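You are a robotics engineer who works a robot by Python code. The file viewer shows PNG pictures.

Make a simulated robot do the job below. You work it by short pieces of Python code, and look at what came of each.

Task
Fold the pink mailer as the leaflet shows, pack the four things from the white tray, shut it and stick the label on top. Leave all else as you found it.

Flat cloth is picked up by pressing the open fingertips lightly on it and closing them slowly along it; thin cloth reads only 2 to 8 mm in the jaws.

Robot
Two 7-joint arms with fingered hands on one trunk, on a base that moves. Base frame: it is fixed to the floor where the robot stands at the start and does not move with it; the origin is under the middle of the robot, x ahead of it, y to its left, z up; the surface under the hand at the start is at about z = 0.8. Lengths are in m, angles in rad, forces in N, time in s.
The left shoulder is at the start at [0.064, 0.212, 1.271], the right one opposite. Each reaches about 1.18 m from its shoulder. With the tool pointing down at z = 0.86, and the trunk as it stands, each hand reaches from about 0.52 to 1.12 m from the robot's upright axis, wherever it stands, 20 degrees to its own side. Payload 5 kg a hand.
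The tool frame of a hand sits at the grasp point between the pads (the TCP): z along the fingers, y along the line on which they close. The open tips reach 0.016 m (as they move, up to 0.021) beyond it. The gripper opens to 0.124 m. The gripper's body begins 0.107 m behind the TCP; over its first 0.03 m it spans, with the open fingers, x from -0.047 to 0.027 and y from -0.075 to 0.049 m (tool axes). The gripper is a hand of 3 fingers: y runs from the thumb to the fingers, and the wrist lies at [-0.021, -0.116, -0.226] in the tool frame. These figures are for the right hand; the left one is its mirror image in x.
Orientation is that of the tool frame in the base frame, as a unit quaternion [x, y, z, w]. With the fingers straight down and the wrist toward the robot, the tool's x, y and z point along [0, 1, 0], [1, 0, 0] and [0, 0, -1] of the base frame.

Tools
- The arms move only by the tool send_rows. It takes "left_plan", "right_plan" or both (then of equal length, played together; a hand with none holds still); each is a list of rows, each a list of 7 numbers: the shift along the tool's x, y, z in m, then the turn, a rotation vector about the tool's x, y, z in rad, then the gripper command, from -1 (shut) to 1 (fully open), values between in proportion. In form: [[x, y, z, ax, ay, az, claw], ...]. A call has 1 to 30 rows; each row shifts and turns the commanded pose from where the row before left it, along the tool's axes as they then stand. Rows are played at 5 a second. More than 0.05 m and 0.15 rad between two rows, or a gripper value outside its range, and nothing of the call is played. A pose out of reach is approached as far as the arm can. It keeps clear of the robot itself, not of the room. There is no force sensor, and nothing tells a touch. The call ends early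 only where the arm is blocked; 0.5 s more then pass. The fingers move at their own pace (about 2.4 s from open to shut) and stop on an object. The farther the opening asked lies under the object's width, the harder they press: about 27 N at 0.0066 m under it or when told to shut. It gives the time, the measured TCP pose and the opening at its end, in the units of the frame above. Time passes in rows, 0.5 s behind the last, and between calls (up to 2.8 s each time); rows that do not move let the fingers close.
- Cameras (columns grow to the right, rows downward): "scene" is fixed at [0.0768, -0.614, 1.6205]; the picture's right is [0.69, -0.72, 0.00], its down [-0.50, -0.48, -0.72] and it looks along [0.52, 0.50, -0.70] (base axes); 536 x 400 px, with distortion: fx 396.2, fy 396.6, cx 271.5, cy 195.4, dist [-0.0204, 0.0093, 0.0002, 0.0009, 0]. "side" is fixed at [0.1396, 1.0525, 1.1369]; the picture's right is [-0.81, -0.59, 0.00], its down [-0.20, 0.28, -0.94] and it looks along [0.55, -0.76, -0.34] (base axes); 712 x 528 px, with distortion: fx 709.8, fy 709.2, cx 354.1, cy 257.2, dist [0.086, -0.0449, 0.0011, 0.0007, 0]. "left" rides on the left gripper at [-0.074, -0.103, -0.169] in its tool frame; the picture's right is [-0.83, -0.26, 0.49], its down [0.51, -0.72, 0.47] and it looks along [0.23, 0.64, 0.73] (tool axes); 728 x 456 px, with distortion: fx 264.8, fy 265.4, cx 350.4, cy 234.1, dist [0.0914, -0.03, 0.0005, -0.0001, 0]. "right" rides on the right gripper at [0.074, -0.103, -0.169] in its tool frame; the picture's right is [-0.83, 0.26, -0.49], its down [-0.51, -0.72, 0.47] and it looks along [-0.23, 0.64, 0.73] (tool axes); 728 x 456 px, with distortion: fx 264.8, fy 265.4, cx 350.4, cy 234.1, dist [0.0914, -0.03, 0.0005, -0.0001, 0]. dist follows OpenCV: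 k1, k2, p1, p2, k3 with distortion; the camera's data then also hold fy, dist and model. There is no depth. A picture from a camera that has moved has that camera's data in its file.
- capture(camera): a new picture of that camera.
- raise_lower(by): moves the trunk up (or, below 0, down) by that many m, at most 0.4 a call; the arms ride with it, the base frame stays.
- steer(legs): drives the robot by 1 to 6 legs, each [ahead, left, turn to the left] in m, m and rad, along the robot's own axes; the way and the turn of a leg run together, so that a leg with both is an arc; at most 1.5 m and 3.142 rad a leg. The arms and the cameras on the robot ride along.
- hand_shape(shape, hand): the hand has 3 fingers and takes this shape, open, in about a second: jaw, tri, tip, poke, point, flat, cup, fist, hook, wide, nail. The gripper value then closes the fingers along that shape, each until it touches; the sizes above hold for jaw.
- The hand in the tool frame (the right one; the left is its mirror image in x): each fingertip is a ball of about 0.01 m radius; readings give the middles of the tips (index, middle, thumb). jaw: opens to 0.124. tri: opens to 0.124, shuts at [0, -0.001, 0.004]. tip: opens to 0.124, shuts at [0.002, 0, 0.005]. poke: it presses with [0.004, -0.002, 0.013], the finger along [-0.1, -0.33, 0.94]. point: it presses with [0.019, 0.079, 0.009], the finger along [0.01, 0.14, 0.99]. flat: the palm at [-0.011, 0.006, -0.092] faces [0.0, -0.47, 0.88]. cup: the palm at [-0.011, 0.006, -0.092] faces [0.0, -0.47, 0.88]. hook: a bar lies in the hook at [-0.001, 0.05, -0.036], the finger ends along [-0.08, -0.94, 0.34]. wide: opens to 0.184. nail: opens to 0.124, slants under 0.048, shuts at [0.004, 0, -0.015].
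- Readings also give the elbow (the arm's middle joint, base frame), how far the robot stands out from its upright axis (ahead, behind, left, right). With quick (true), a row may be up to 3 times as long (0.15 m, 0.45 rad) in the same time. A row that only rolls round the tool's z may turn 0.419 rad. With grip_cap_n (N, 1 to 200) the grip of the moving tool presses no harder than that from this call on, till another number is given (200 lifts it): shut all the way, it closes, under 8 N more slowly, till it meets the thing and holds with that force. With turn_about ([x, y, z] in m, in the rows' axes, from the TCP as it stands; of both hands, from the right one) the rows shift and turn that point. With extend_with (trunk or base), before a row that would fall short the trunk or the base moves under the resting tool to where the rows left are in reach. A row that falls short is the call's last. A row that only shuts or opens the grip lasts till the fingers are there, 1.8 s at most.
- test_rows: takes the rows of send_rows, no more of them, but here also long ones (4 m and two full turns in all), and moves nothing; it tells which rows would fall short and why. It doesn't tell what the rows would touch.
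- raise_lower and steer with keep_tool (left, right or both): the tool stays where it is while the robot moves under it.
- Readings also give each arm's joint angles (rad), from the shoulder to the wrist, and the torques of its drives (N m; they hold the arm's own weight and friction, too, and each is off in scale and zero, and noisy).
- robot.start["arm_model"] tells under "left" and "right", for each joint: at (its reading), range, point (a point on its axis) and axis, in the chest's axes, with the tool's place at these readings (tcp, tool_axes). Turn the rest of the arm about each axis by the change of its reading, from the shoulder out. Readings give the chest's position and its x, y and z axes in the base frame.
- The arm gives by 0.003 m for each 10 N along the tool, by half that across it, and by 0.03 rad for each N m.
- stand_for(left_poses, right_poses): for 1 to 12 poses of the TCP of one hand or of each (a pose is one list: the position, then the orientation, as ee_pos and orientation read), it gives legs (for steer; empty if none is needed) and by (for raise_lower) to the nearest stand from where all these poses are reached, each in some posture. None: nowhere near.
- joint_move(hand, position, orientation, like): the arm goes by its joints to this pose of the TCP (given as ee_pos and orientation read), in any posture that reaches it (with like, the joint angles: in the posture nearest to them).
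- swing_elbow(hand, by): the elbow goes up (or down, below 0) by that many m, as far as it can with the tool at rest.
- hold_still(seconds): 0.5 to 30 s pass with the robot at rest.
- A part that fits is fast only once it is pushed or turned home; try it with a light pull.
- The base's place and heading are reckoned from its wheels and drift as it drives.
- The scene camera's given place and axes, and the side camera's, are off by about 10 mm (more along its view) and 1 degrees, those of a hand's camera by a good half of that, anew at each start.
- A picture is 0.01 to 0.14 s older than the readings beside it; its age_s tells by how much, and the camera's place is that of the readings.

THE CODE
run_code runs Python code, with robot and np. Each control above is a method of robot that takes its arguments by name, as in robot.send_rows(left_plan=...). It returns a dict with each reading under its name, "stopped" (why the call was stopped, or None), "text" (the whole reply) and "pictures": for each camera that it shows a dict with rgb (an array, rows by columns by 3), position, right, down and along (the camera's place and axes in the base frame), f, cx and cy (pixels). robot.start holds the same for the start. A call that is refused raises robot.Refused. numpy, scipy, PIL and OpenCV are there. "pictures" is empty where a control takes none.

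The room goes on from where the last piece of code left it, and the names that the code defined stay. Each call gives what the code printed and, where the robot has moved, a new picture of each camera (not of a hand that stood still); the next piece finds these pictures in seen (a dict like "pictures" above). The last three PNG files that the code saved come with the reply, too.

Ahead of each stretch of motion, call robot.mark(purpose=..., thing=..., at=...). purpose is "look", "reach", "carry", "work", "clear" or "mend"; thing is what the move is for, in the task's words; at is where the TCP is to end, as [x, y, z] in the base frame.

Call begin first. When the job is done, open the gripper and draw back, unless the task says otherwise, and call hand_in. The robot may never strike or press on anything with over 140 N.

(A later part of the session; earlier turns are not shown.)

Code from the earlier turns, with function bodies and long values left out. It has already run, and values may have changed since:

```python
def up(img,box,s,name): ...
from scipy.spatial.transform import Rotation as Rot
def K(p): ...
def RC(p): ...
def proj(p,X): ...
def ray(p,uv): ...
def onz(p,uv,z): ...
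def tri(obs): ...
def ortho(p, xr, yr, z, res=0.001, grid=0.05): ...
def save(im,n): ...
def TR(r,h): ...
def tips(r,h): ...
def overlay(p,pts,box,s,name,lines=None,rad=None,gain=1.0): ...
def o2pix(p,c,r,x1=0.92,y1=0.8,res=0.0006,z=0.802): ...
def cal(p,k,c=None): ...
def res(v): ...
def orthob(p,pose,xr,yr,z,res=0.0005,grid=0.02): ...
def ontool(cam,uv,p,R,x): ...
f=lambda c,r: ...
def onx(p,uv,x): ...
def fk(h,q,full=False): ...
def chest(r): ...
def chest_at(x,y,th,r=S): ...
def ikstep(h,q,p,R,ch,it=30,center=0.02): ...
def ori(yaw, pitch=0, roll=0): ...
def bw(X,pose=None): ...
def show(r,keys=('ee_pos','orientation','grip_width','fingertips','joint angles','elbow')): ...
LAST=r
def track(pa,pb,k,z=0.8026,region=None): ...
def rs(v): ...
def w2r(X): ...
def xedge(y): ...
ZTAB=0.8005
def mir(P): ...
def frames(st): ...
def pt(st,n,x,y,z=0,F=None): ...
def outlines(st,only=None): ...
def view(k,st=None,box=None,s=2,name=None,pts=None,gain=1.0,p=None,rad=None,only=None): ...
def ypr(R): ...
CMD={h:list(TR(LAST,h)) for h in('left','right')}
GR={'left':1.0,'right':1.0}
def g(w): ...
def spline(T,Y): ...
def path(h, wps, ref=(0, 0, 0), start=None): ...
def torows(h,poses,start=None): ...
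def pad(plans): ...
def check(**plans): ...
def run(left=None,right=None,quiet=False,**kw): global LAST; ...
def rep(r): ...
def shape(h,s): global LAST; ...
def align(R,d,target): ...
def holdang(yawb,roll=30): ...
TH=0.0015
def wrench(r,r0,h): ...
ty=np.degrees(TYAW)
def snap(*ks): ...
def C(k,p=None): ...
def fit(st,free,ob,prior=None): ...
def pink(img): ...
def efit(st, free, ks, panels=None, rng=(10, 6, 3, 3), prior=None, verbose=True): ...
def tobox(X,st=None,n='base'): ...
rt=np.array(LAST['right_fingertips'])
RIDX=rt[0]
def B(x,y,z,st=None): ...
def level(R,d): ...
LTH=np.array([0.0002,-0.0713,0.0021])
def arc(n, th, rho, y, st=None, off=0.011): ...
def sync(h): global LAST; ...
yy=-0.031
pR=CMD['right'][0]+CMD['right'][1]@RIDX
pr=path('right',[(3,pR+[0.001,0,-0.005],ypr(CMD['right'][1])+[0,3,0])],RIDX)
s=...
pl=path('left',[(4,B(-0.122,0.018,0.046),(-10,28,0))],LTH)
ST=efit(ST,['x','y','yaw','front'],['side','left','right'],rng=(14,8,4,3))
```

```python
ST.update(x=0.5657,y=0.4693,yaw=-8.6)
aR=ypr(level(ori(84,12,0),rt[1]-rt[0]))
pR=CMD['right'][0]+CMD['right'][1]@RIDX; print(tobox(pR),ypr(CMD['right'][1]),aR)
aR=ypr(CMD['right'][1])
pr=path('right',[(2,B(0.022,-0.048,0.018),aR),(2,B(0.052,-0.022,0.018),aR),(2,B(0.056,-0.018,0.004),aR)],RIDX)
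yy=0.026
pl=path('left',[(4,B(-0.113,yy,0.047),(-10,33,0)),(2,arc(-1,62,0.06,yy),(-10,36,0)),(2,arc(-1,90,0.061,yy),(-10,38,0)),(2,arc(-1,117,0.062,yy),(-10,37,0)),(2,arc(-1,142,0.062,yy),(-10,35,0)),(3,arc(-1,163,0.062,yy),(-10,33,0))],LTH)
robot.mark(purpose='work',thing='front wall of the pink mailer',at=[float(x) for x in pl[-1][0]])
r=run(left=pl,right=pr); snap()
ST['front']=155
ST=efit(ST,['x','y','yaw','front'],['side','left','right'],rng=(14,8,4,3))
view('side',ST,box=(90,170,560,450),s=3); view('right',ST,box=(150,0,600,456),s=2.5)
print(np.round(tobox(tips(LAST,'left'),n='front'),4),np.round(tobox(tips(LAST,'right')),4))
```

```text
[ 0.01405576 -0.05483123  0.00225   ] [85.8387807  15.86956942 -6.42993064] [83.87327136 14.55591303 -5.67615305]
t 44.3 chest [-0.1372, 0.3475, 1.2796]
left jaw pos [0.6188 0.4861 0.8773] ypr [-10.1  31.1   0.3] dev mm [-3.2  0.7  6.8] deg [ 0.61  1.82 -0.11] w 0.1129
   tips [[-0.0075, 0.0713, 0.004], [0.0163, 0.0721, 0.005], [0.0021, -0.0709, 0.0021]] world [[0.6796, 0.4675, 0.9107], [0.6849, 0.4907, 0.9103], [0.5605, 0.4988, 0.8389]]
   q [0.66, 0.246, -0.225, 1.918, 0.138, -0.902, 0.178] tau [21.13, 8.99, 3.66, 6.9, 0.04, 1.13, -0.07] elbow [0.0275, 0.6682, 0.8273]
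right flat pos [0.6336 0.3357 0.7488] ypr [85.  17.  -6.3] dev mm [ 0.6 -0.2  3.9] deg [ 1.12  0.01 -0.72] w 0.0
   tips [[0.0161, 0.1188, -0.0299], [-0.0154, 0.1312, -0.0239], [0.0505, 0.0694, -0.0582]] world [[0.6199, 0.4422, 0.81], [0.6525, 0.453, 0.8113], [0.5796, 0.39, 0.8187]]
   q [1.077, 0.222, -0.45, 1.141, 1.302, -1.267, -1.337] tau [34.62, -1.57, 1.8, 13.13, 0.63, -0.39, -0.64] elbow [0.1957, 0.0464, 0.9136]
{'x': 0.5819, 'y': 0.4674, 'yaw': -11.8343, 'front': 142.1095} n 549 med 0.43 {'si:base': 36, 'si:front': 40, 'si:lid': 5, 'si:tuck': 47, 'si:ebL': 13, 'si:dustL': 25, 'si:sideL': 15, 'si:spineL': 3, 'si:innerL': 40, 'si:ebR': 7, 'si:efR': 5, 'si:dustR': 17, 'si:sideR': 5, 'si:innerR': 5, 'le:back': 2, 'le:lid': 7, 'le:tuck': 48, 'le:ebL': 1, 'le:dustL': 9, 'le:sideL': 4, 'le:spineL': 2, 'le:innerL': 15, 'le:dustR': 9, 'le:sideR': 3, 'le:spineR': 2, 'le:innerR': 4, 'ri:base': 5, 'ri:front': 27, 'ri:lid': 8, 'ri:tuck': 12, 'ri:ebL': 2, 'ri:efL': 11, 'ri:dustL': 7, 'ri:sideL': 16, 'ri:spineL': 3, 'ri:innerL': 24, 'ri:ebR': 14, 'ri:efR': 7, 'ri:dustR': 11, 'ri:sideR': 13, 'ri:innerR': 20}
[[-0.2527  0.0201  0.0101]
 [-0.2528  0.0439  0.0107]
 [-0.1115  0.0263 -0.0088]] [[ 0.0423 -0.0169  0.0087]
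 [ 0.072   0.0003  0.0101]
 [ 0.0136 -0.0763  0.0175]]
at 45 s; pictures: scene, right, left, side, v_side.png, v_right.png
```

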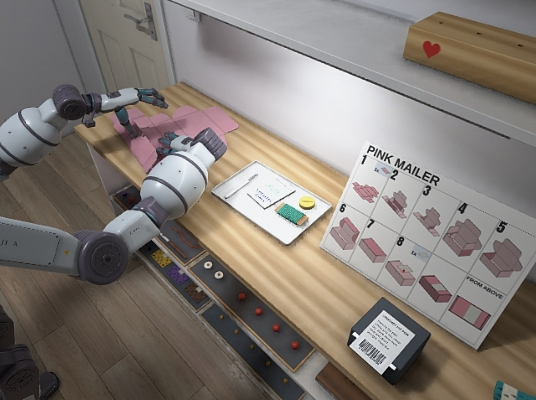

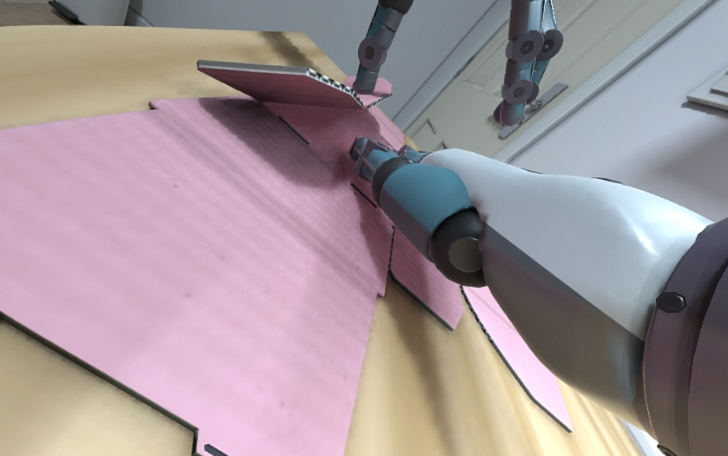

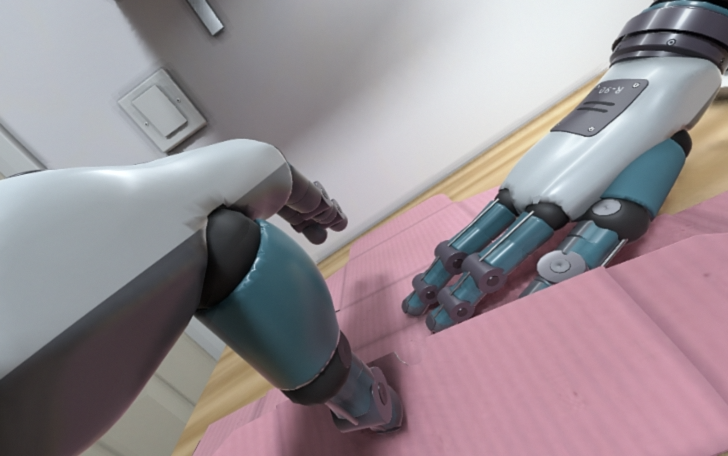

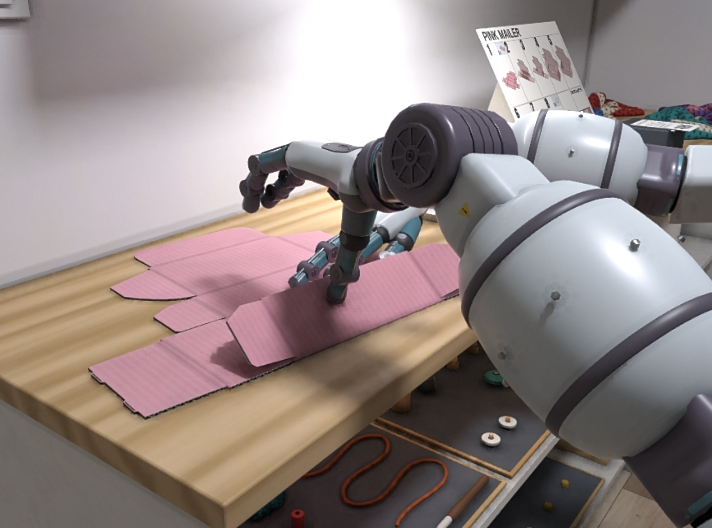

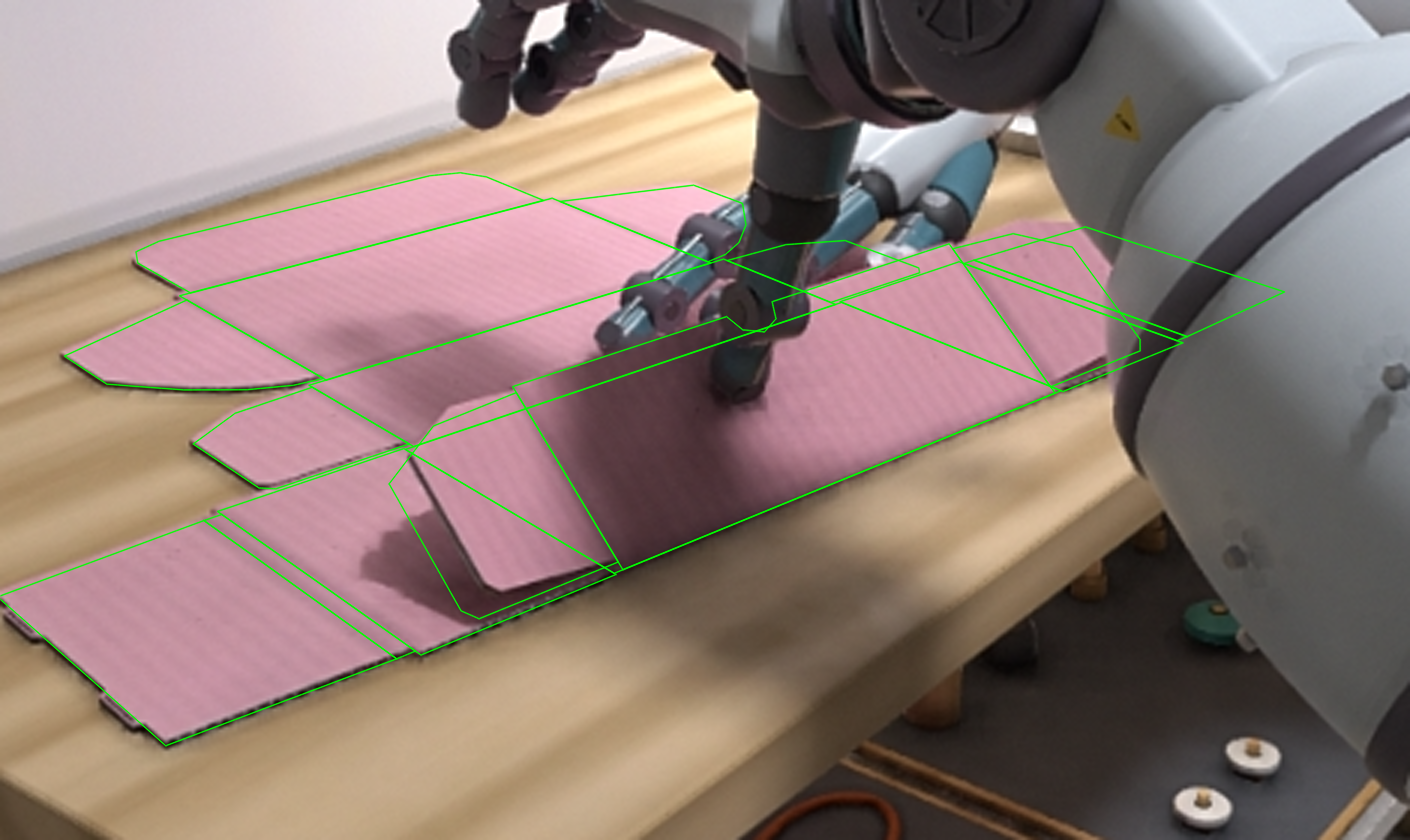

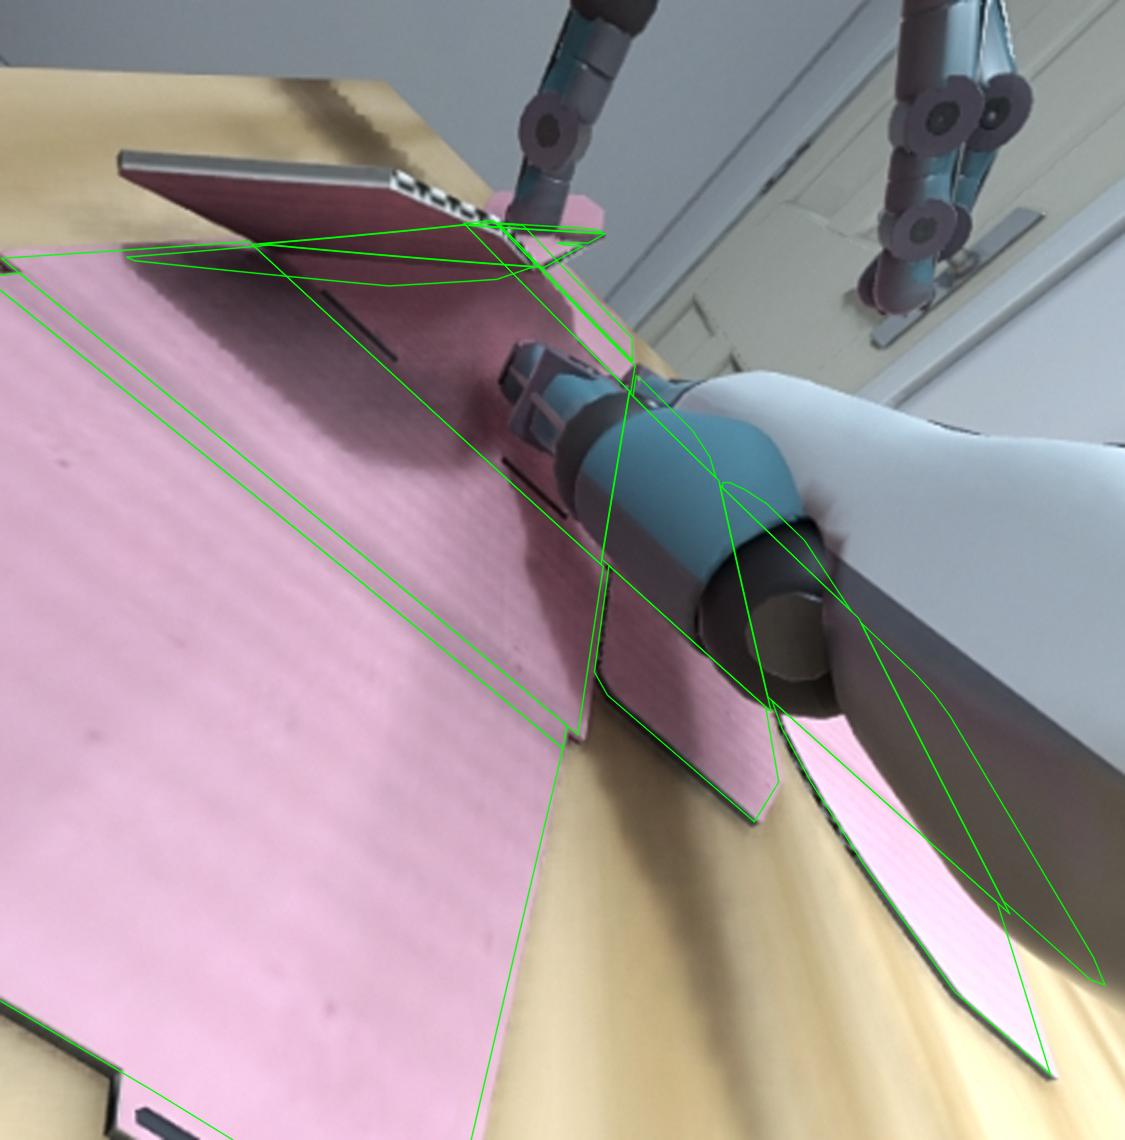

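```python
pl=path('left',[(2,arc(-1,132,0.052,yy),(-11,32,0)),(2,arc(-1,104,0.052,yy),(-11,29,0)),(2,arc(-1,78,0.052,yy),(-12,25,0)),(2,B(-0.104,0.028,0.046),(-12,21,0))],LTH)
robot.mark(purpose='reach',thing='front wall of the pink mailer',at=[float(x) for x in pl[-1][0]])
r=run(left=pl); snap()
ST['front']=75
ST=efit(ST,['x','y','yaw','front','efL','efR'],['side','left','right'],rng=(14,8,4,3))
view('side',ST,box=(90,170,560,450),s=3); view('right',ST,box=(0,0,600,456),s=2.3)
print(np.round(tobox(tips(LAST,'left'),n='front'),4),np.round(tobox(tips(LAST,'right')),4))
```

```text
t 46.8 chest [-0.1347, 0.3479, 1.2781]
left jaw pos [0.55   0.5025 0.8735] ypr [-12.   21.1  -0. ] dev mm [-0.2  0.2 -0.5] deg [-0.02 -0.05  0.03] w 0.1172
   tips [[-0.0075, 0.0713, 0.004], [0.0163, 0.0721, 0.005], [-0.0001, -0.0729, 0.002]] world [[0.6149, 0.4811, 0.8954], [0.621, 0.5041, 0.8947], [0.4841, 0.5164, 0.8454]]
   q [0.618, 0.323, -0.216, 2.061, 0.241, -1.148, 0.182] tau [25.42, 11.47, 6.21, 14.19, 0.22, 1.93, 0.13] elbow [0.0057, 0.7023, 0.8284]
right flat pos [0.6351 0.3355 0.7482] ypr [85.4 17.2 -6.5] dev mm [ 2.1 -0.4  3.3] deg [ 1.32 -0.17 -0.27] w 0.0
   tips [[0.0171, 0.1191, -0.0306], [-0.0154, 0.1312, -0.0239], [0.0505, 0.0694, -0.0582]] world [[0.6193, 0.4418, 0.8103], [0.6528, 0.4527, 0.8112], [0.5804, 0.3891, 0.8181]]
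   q [1.079, 0.222, -0.45, 1.141, 1.306, -1.271, -1.344] tau [34.65, -1.57, 2.12, 11.42, 0.42, 0.43, -0.54] elbow [0.1954, 0.0428, 0.9143]
{'x': 0.5813, 'y': 0.4681, 'yaw': -12.0321, 'front': 73.0694, 'efL': -1.7662, 'efR': -1.5668} n 507 med 0.69 {'si:base': 2, 'si:front': 2, 'si:lid': 4, 'si:tuck': 47, 'si:ebL': 11, 'si:efL': 7, 'si:dustL': 25, 'si:sideL': 14, 'si:spineL': 2, 'si:innerL': 39, 'si:ebR': 3, 'si:efR': 11, 'si:dustR': 9, 'si:sideR': 10, 'si:spineR': 4, 'si:innerR': 15, 'le:base': 1, 'le:front': 1, 'le:lid': 3, 'le:tuck': 36, 'le:ebL': 1, 'le:efL': 8, 'le:dustL': 8, 'le:sideL': 8, 'le:spineL': 1, 'le:innerL': 24, 'le:dustR': 8, 'le:sideR': 6, 'le:spineR': 3, 'le:innerR': 19, 'ri:front': 11, 'ri:lid': 9, 'ri:tuck': 11, 'ri:ebL': 2, 'ri:efL': 17, 'ri:dustL': 8, 'ri:sideL': 10, 'ri:spineL': 6, 'ri:innerL': 42, 'ri:ebR': 14, 'ri:efR': 7, 'ri:dustR': 12, 'ri:sideR': 6, 'ri:innerR': 20}
[[-0.1248  0.0197  0.1152]
 [-0.1239  0.0435  0.116 ]
 [-0.1165  0.027  -0.0288]] [[ 0.0426 -0.0177  0.0091]
 [ 0.0732 -0.0001  0.0099]
 [ 0.0156 -0.0774  0.0169]]
at 47 s; pictures: scene, left, side, v_side.png, v_right.png
```

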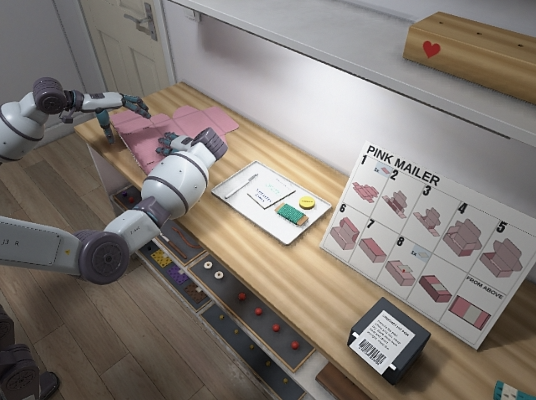

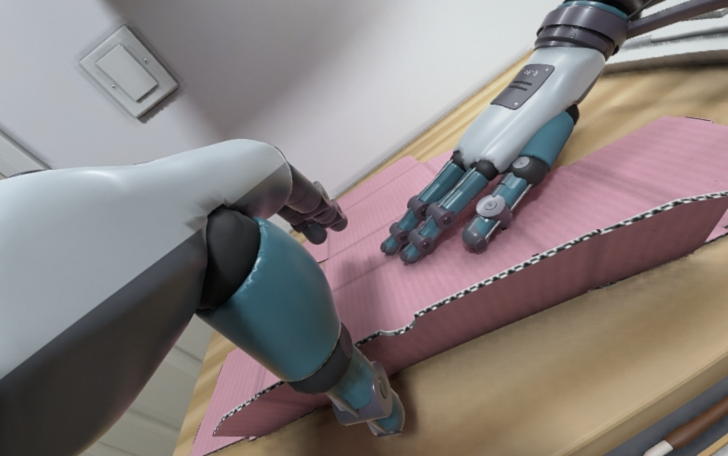

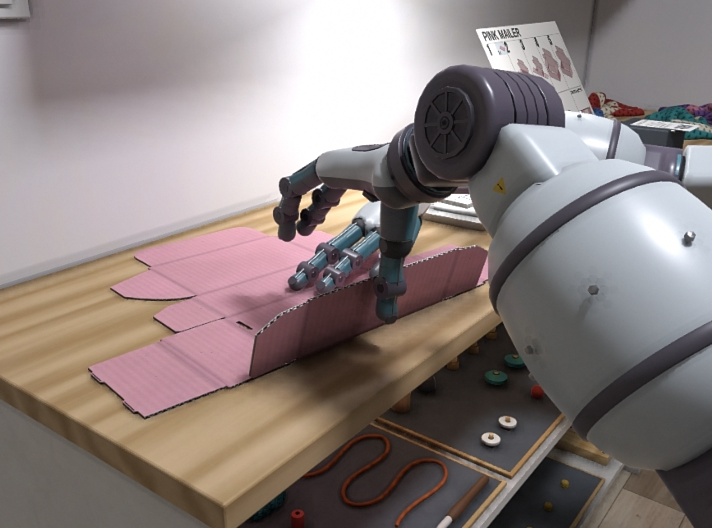

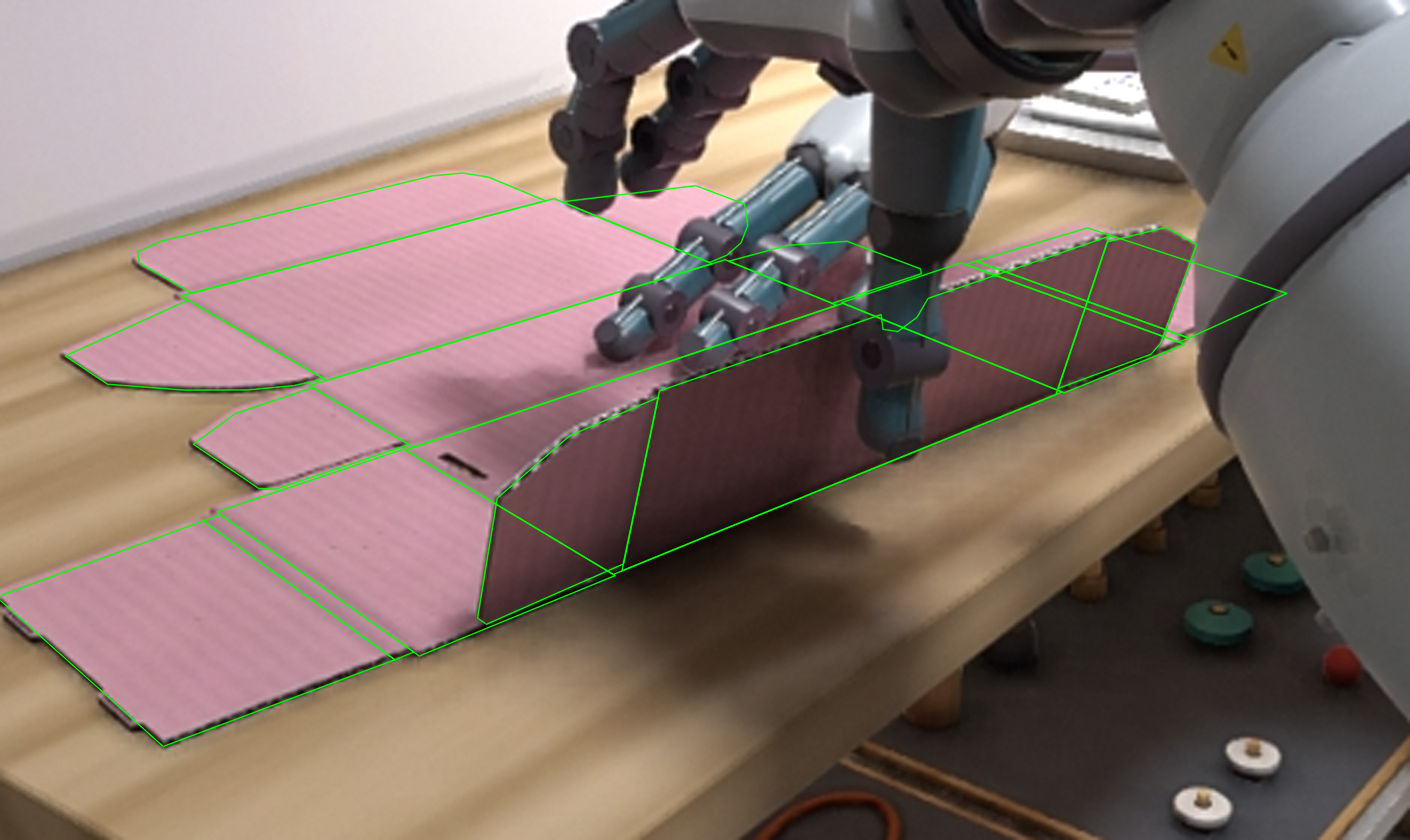

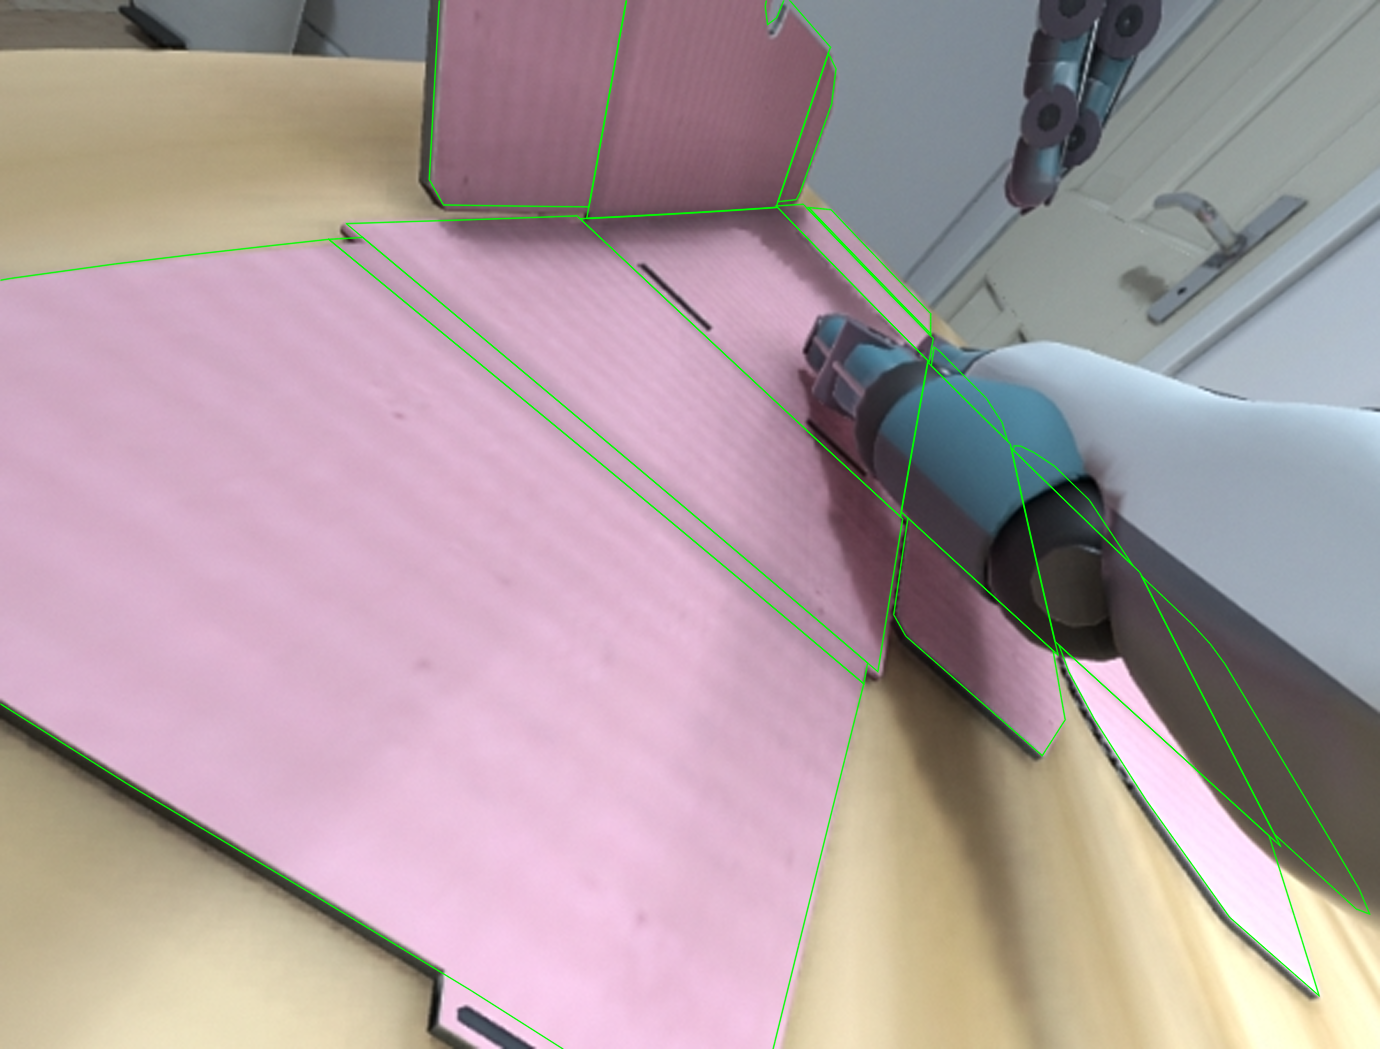

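```python
ST.update(efL=0,efR=0)
def path(h,wps,ref=(0,0,0),start=None):
    # wps: (rows, position of ref, orientation as (yaw,pitch,roll) or matrix, grip or None)
    ref=np.array(ref,float); p,R,gr=start or (CMD[h][0],CMD[h][1],GR[h])
    Ps=[p+R@ref];Rs=[R];Gs=[gr];T=[0]
    for w in wps:
        n,pos,an=w[:3]
        Gs.append(w[3] if len(w)>3 and w[3] is not None else Gs[-1]); Ps.append(Ps[-1] if pos is None else np.array(pos,float))
        Rs.append(Rs[-1] if an is None else (np.array(an) if np.ndim(an)==2 else ori(*an))); T.append(T[-1]+n)
    Rm=Rot.from_matrix(np.array(Rs)).mean().as_matrix()
    Y=[np.r_[P,Rot.from_matrix(Ri@Rm.T).as_rotvec(),G] for P,Ri,G in zip(Ps,Rs,Gs)]
    sp=spline(T,Y); out=[]
    for t in range(1,int(round(T[-1]))+1):
        v=sp(t); R=Rot.from_rotvec(v[3:6]).as_matrix()@Rm; out.append((v[:3]-R@ref,R,float(np.clip(v[6],-1,1))))
    return out
def Rz(d): return Rot.from_euler('z',d,degrees=True).as_matrix()
def Rx(d): return Rot.from_euler('x',d,degrees=True).as_matrix()
def Ry(d): return Rot.from_euler('y',d,degrees=True).as_matrix()
def HS(h,phi,slope,yaw):
    # fingers point at the box's middle from its end; phi 0: fingers below the thumb, 90: fingers behind, thumb toward the robot
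    sg=1 if h=='right' else -1
    z=np.array([0,sg,0.]); y=np.array([np.sin(np.radians(phi)),0,-np.cos(np.radians(phi))])
    return Rz(yaw)@Rx(-sg*slope)@np.array([np.cross(y,z),y,z]).T
PINCH=np.array([0,0,0.004])
pw=pt(ST,'front',-0.0615-0.043,0.006); print(pw)
pl=path('left',[(3,CMD['left'][0]+CMD['left'][1]@PINCH+[-0.003,-0.003,-0.001],None,0.7),(6,pt(ST,'front',-0.0615-0.047,0.008,0.004),(ST['yaw'],17,0),-0.45),(3,pw,None,-1),(2,None,None,-1)],PINCH)
RM=np.array([-0.0154,0.0726,0.0047])
pr=path('right',[(2,CMD['right'][0]+CMD['right'][1]@RM+[0,-0.012,0.028],None),(12,[0.64,0.27,0.925],HS('right',90,22,-2))],RM)
check(left=pl,right=pr)
for p,R,_ in pr: print(np.round(tobox(p+np.r_[rt,[[0.074,-0.103,-0.169],[-0.021,-0.116,-0.226]]]@R.T),3).tolist())
```

```text
[0.51013394 0.48936336 0.8423863 ]
left rows 14 max step 0.009 turn 0.017 ik err 0.0000 margin 0.40 elbow [-0.01  0.73  0.84] q [ 0.58  0.4  -0.3   2.11  0.22 -1.19  0.3 ]
right rows 14 max step 0.019 turn 0.215 ik err 0.0000 margin 0.64 elbow [ 0.04 -0.03  0.85] q [ 0.71  0.38 -0.17  1.81  1.17 -0.93  0.66]
every row is in reach
left fingertips at the last pose, as now bent (base frame): [[0.575, 0.468, 0.863], [0.581, 0.491, 0.862], [0.441, 0.505, 0.823]]
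right fingertips at the last pose, as now bent (base frame): [[0.686, 0.248, 0.967], [0.697, 0.241, 0.936], [0.635, 0.237, 1.01]]
[[0.043, -0.022, 0.016], [0.072, -0.003, 0.017], [0.013, -0.082, 0.023], [0.011, -0.279, 0.081], [0.103, -0.295, 0.143]]
[[0.044, -0.028, 0.031], [0.073, -0.01, 0.032], [0.015, -0.088, 0.039], [0.013, -0.286, 0.097], [0.104, -0.302, 0.159]]
[[0.047, -0.036, 0.046], [0.077, -0.018, 0.046], [0.017, -0.096, 0.053], [0.012, -0.294, 0.109], [0.105, -0.312, 0.169]]
[[0.053, -0.045, 0.063], [0.084, -0.029, 0.061], [0.02, -0.103, 0.071], [0.007, -0.303, 0.121], [0.102, -0.328, 0.174]]
[[0.062, -0.056, 0.081], [0.094, -0.043, 0.077], [0.025, -0.112, 0.09], [-0.0, -0.311, 0.133], [0.097, -0.347, 0.176]]
[[0.073, -0.069, 0.099], [0.106, -0.059, 0.092], [0.032, -0.121, 0.11], [-0.01, -0.319, 0.146], [0.086, -0.367, 0.174]]
[[0.086, -0.084, 0.116], [0.119, -0.077, 0.106], [0.04, -0.131, 0.13], [-0.022, -0.326, 0.161], [0.071, -0.387, 0.172]]
[[0.1, -0.102, 0.131], [0.131, -0.098, 0.116], [0.05, -0.143, 0.149], [-0.032, -0.33, 0.178], [0.052, -0.403, 0.171]]
[[0.114, -0.12, 0.143], [0.142, -0.12, 0.124], [0.062, -0.156, 0.166], [-0.041, -0.333, 0.196], [0.03, -0.415, 0.172]]
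[[0.125, -0.14, 0.152], [0.151, -0.141, 0.128], [0.073, -0.17, 0.18], [-0.048, -0.334, 0.215], [0.007, -0.423, 0.176]]
[[0.135, -0.158, 0.158], [0.157, -0.161, 0.131], [0.083, -0.184, 0.191], [-0.052, -0.335, 0.233], [-0.013, -0.427, 0.183]]
[[0.141, -0.174, 0.161], [0.16, -0.177, 0.132], [0.091, -0.197, 0.199], [-0.053, -0.336, 0.25], [-0.03, -0.428, 0.191]]
[[0.146, -0.186, 0.164], [0.161, -0.19, 0.133], [0.097, -0.207, 0.205], [-0.053, -0.337, 0.263], [-0.042, -0.427, 0.199]]
[[0.148, -0.194, 0.166], [0.162, -0.197, 0.134], [0.1, -0.214, 0.209], [-0.052, -0.338, 0.272], [-0.049, -0.427, 0.205]]
at 47 s; pictures: scene, side
```

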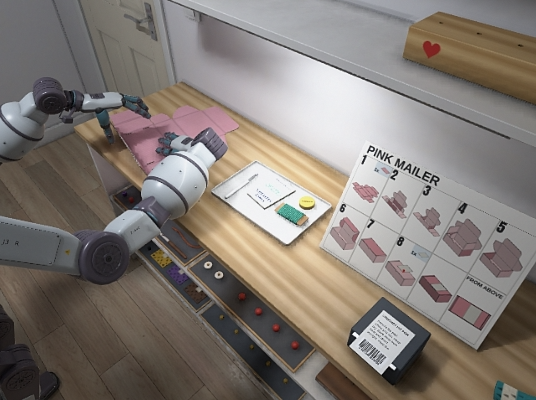

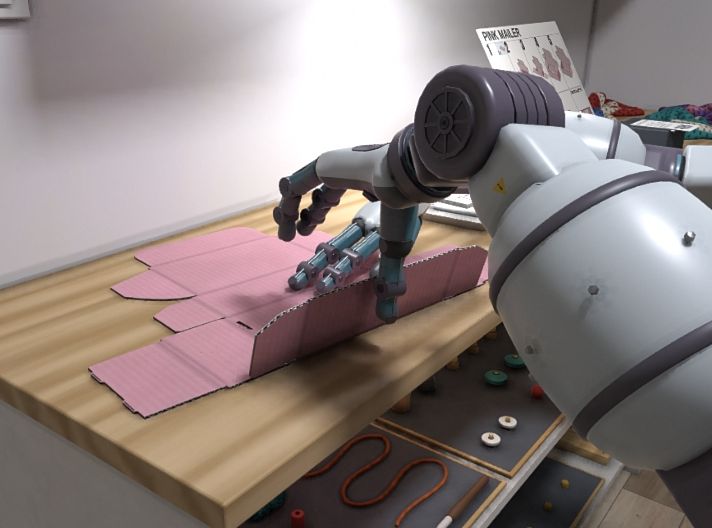

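```python
pl=path('left',[(4,CMD['left'][0]+CMD['left'][1]@PINCH+[-0.003,-0.003,-0.001],None,0.75),(8,pt(ST,'front',-0.0615-0.047,0.008,0.004),(ST['yaw'],17,0),-0.5),(4,pw,None,-1),(2,None,None,-1)],PINCH)
R0=CMD['right'][1]; R1=HS('right',90,22,-2)
def slerp(R0,R1,t): return Rot.from_rotvec(t*Rot.from_matrix(R1@R0.T).as_rotvec()).as_matrix()@R0
p0=CMD['right'][0]+R0@RM
pr=path('right',[(2,p0+[0,-0.012,0.028],slerp(R0,R1,0.04)),(7,[0.65,0.33,0.865],slerp(R0,R1,0.5)),(9,[0.64,0.27,0.90],R1)],RM)
for p,R,_ in pr[::2]: print(np.round(tobox(p+np.r_[rt,[[0.074,-0.103,-0.169],[-0.021,-0.116,-0.226]]]@R.T),3).tolist())
robot.mark(purpose='reach',thing='front wall of the pink mailer',at=[float(x) for x in pl[-1][0]])
r=run(left=pl,right=pr,quiet=True)
r=shape('right','wide'); rep(r); snap()
ST=efit(ST,['x','y','yaw','front'],['side','left','right'],rng=(8,4,3))
print(np.round(tobox(tips(LAST,'left'),n='front'),4))
```

```text
[[0.044, -0.021, 0.017], [0.073, -0.003, 0.017], [0.014, -0.081, 0.025], [0.009, -0.279, 0.081], [0.102, -0.297, 0.141]]
[[0.053, -0.035, 0.049], [0.084, -0.019, 0.047], [0.019, -0.092, 0.057], [0.005, -0.292, 0.107], [0.1, -0.319, 0.158]]
[[0.069, -0.053, 0.08], [0.101, -0.041, 0.075], [0.029, -0.106, 0.09], [-0.007, -0.305, 0.129], [0.09, -0.349, 0.162]]
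[[0.089, -0.076, 0.107], [0.121, -0.069, 0.096], [0.042, -0.122, 0.121], [-0.022, -0.315, 0.152], [0.07, -0.378, 0.162]]
[[0.107, -0.099, 0.125], [0.137, -0.096, 0.108], [0.056, -0.138, 0.144], [-0.033, -0.322, 0.173], [0.047, -0.398, 0.161]]
[[0.122, -0.122, 0.134], [0.149, -0.122, 0.113], [0.069, -0.156, 0.159], [-0.042, -0.327, 0.191], [0.023, -0.412, 0.161]]
[[0.134, -0.148, 0.139], [0.157, -0.15, 0.114], [0.082, -0.176, 0.171], [-0.048, -0.331, 0.211], [-0.004, -0.422, 0.164]]
[[0.142, -0.172, 0.141], [0.161, -0.175, 0.112], [0.092, -0.195, 0.179], [-0.052, -0.334, 0.229], [-0.029, -0.426, 0.17]]
[[0.147, -0.189, 0.141], [0.162, -0.193, 0.11], [0.099, -0.21, 0.183], [-0.052, -0.337, 0.243], [-0.045, -0.427, 0.177]]
t 52.6 chest [-0.1333, 0.3481, 1.2782]
left jaw pos [0.5096 0.4914 0.8475] ypr [-11.9  17.1  -0.3] dev mm [0.6 1.8 1.3] deg [-0.27 -0.06  0.09] w 0.0
   tips [[-0.0078, 0.0058, 0.0045], [0.0158, 0.0067, 0.0041], [0.0002, -0.0102, 0.0026]] world [[0.5147, 0.4823, 0.8449], [0.5203, 0.5053, 0.8455], [0.5008, 0.4934, 0.842]]
   q [0.555, 0.316, -0.236, 2.11, 0.211, -1.204, 0.204] tau [22.12, 11.42, 5.81, 14.25, 0.08, 1.68, 0.07] elbow [-0.0199, 0.7023, 0.8216]
right wide pos [0.5664 0.2744 0.9164] ypr [-0.6  1.5 68. ] dev mm [-1.1  0.5  0.4] deg [ 0.02 -0.55  0.06] w 0.1528
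   tips [[0.008, 0.1017, -0.0207], [-0.0166, 0.1054, -0.0179], [0.0119, -0.0935, -0.0115]] world [[0.6673, 0.2548, 0.9325], [0.671, 0.248, 0.9087], [0.4726, 0.2714, 0.9308]]
   q [0.665, 0.208, -0.031, 1.78, 1.11, -1.056, 0.508] tau [26.36, 1.97, 1.16, 14.59, 1.61, 1.75, -0.8] elbow [0.0303, 0.0396, 0.8238]
{'x': 0.5811, 'y': 0.47, 'yaw': -12.4751, 'front': 71.4593} n 551 med 0.79 {'si:front': 1, 'si:back': 2, 'si:lid': 5, 'si:tuck': 47, 'si:ebL': 12, 'si:dustL': 24, 'si:sideL': 9, 'si:spineL': 3, 'si:innerL': 40, 'si:ebR': 7, 'si:efR': 3, 'si:dustR': 18, 'si:sideR': 5, 'si:spineR': 1, 'si:innerR': 20, 'le:back': 1, 'le:lid': 4, 'le:tuck': 47, 'le:dustL': 1, 'le:sideL': 1, 'le:innerL': 25, 'le:ebR': 14, 'le:dustR': 27, 'le:sideR': 6, 'le:spineR': 3, 'le:innerR': 34, 'ri:front': 27, 'ri:back': 1, 'ri:lid': 6, 'ri:tuck': 30, 'ri:ebL': 17, 'ri:efL': 1, 'ri:dustL': 30, 'ri:sideL': 5, 'ri:spineL': 3, 'ri:innerL': 34, 'ri:efR': 8, 'ri:dustR': 2, 'ri:sideR': 2, 'ri:spineR': 1, 'ri:innerR': 24}
[[-0.1048 -0.0023  0.0082]
 [-0.1052  0.0214  0.0089]
 [-0.1071  0.0056 -0.0078]]
at 53 s; pictures: scene, right, left, side
```

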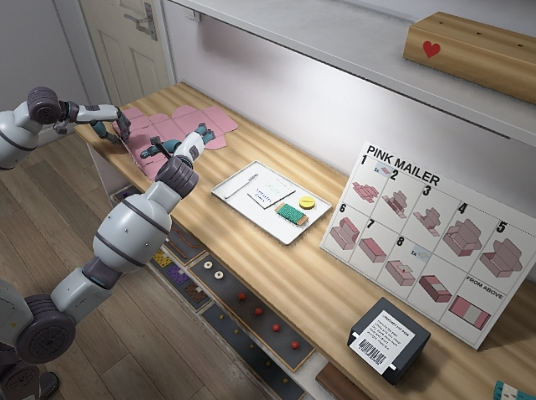

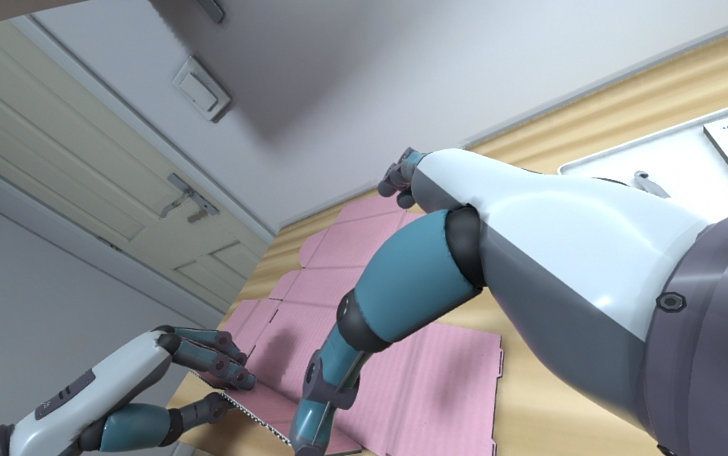

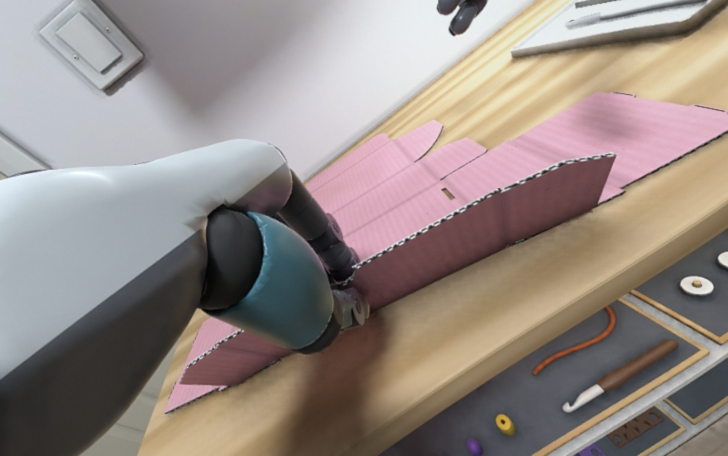

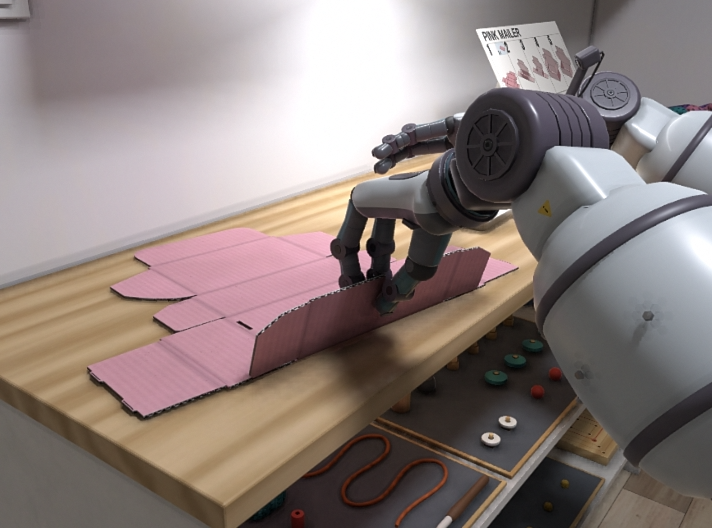

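```python
def seesaw(st,al,Xe=-0.0365,y=0.47,yaw=None):
    yaw=ty if yaw is None else yaw
    R=Rz(yaw)@Ry(-al); e=np.array([xedge(y),y,ZTAB]); c=e-R@np.array([Xe,0,-TH/2])
    return dict(st,x=c[0],y=c[1],z=c[2]-ZTAB-TH/2,yaw=yaw,tilt=al)
def attach(h,st,n):
    R,t=frames(st)[n]; return (R.T@(CMD[h][0]-t),R.T@CMD[h][1],n)
def carry(at,st,dz=0):
    R,t=frames(st)[at[2]]; return R@at[0]+t+[0,0,dz],R@at[1]
AT=attach('left',ST,'front')
s1=dict(ST,x=0.535,y=0.47,yaw=-4.5); s2=seesaw(ST,0); s3=seesaw(dict(ST,front=66),24)
print(s3)
pl=path('left',[(5,*carry(AT,s1,0.001)),(5,*carry(AT,s2,0)),(7,*carry(AT,s3))])
R0=CMD['right'][1]; R1=HS('right',6,6,-1); p0=CMD['right'][0]+R0@RM
gw=lambda w:2*w/0.184-1
pr=path('right',[(9,[0.615,0.27,0.862],slerp(R0,R1,0.62),gw(0.14)),(8,[0.594,0.278,0.818],R1,gw(0.12))],RM)
check(left=pl,right=pr)
print(pt(s3,'back',0.12,-0.16),pt(s3,'sideR',0.06,-0.2))
```

```text
{'x': np.float64(0.47916140672056273), 'y': np.float64(0.4694034529695246), 'yaw': np.float64(-1.034568705972857), 'front': 66, 'efL': 0, 'efR': 0, 'z': np.float64(0.01478104656549864), 'tilt': 24}
left rows 17 max step 0.013 turn 0.104 ik err 0.0000 margin 0.16 elbow [-0.27  0.64  0.82] q [ 0.02  0.19 -0.27  2.25 -0.69 -0.49  0.74]
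right rows 17 max step 0.006 turn 0.120 ik err 0.0000 margin 0.49 elbow [ 0.15 -0.04  0.92] q [ 1.    0.41 -0.37  1.49  1.31 -1.51  1.95]
every row is in reach
left fingertips at the last pose, as now bent (base frame): [[0.397, 0.467, 0.824], [0.398, 0.491, 0.826], [0.384, 0.476, 0.813]]
right fingertips at the last pose, as now bent (base frame): [[0.62, 0.252, 0.795], [0.596, 0.253, 0.79], [0.594, 0.277, 0.993]]
[0.58588009 0.30745018 0.86483944] [0.53035407 0.26844638 0.84043525]
at 53 s; pictures: scene, side
```

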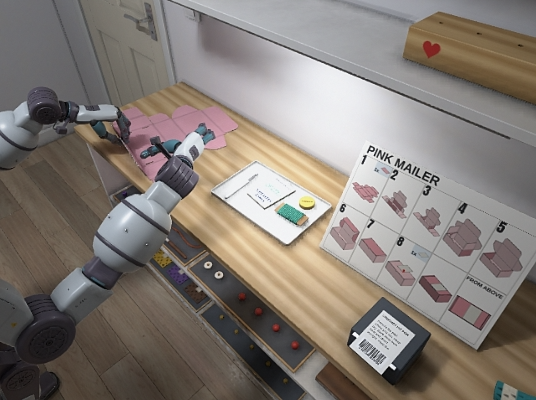

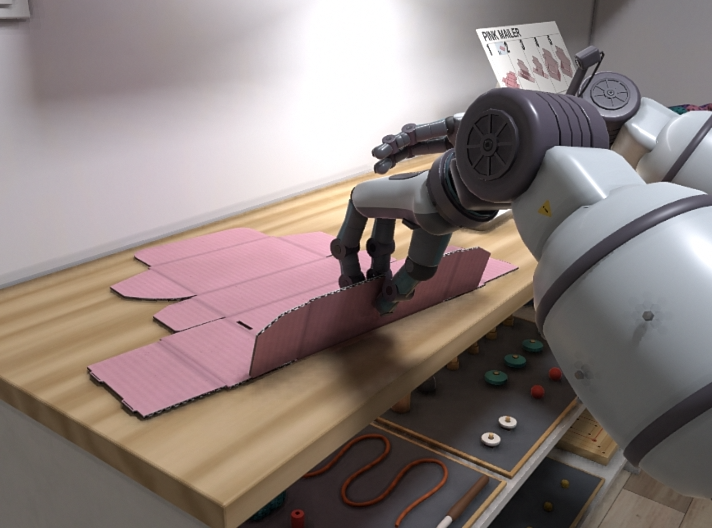

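```python
pr=path('right',[(9,[0.615,0.27,0.87],slerp(R0,R1,0.62),gw(0.125)),(8,[0.596,0.278,0.836],R1,gw(0.12))],RM)
robot.mark(purpose='work',thing='pink mailer',at=[float(x) for x in pl[-1][0]])
r=run(left=pl,right=pr); snap()
ST=dict(s3,back=-6,lid=-3)
ST=efit(ST,['x','y','yaw','z','tilt','front','back','lid'],['side','left','right'],rng=(16,10,5,3))
view('side',ST,box=(90,100,660,450),s=2.5); view('left',ST,s=2,pts=tips(LAST,'right'),rad=0.01)
print(np.round(tobox(tips(LAST,'left'),n='front'),4))
```

```text
t 56.7 chest [-0.1343, 0.3473, 1.2802]
left jaw pos [0.388  0.4745 0.8247] ypr [-0.5 46.2 -0.2] dev mm [-1.5 -0.1  1. ] deg [0.01 0.25 0.12] w 0.0
   tips [[-0.0078, 0.0058, 0.0045], [0.0154, 0.0078, 0.005], [0.0002, -0.0102, 0.0026]] world [[0.3952, 0.4666, 0.8258], [0.3971, 0.4898, 0.8268], [0.3828, 0.4747, 0.8155]]
   q [0.021, 0.19, -0.26, 2.257, -0.672, -0.487, 0.723] tau [4.13, 6.38, 1.71, 16.04, 0.07, 1.43, 0.02] elbow [-0.2685, 0.6403, 0.8255]
right wide pos [0.6031 0.2808 0.9109] ypr [-90.3 -84.1   6.2] dev mm [-0.7 -0.1  1. ] deg [ 0.13 -0.22  0.05] w 0.1166
   tips [[0.0083, 0.0656, 0.0049], [-0.0159, 0.0692, 0.0056], [-0.001, -0.0704, 0.0031]] world [[0.6184, 0.2788, 0.8464], [0.5948, 0.2793, 0.8402], [0.5947, 0.2912, 0.9801]]
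   q [0.962, 0.218, -0.117, 1.504, 1.087, -1.719, 1.894] tau [36.79, 1.4, 1.83, 14.17, 1.25, 1.21, -0.82] elbow [0.1529, 0.0366, 0.8868]
{'x': 0.4743, 'y': 0.4637, 'yaw': -2.7113, 'z': 0.0088, 'tilt': 21.3826, 'front': 69.5941, 'back': 0.1632, 'lid': -2.3121} n 655 med 1.09 {'si:base': 21, 'si:front': 45, 'si:back': 1, 'si:lid': 4, 'si:tuck': 31, 'si:ebL': 15, 'si:efL': 34, 'si:dustL': 24, 'si:sideL': 15, 'si:spineL': 2, 'si:innerL': 35, 'si:ebR': 16, 'si:efR': 17, 'si:dustR': 29, 'si:sideR': 17, 'si:spineR': 1, 'si:innerR': 19, 'le:lid': 5, 'le:tuck': 45, 'le:dustL': 1, 'le:sideL': 1, 'le:spineL': 1, 'le:innerL': 14, 'le:ebR': 10, 'le:dustR': 25, 'le:sideR': 4, 'le:spineR': 4, 'le:innerR': 28, 'ri:front': 23, 'ri:lid': 2, 'ri:tuck': 47, 'ri:ebL': 12, 'ri:efL': 8, 'ri:dustL': 28, 'ri:innerL': 20, 'ri:ebR': 7, 'ri:efR': 17, 'ri:dustR': 27}
[[-0.1045 -0.0008  0.0091]
 [-0.1047  0.0224  0.0105]
 [-0.1053  0.0067 -0.0072]]
at 57 s; pictures: scene, right, left, side, v_side.png, v_left.png
```

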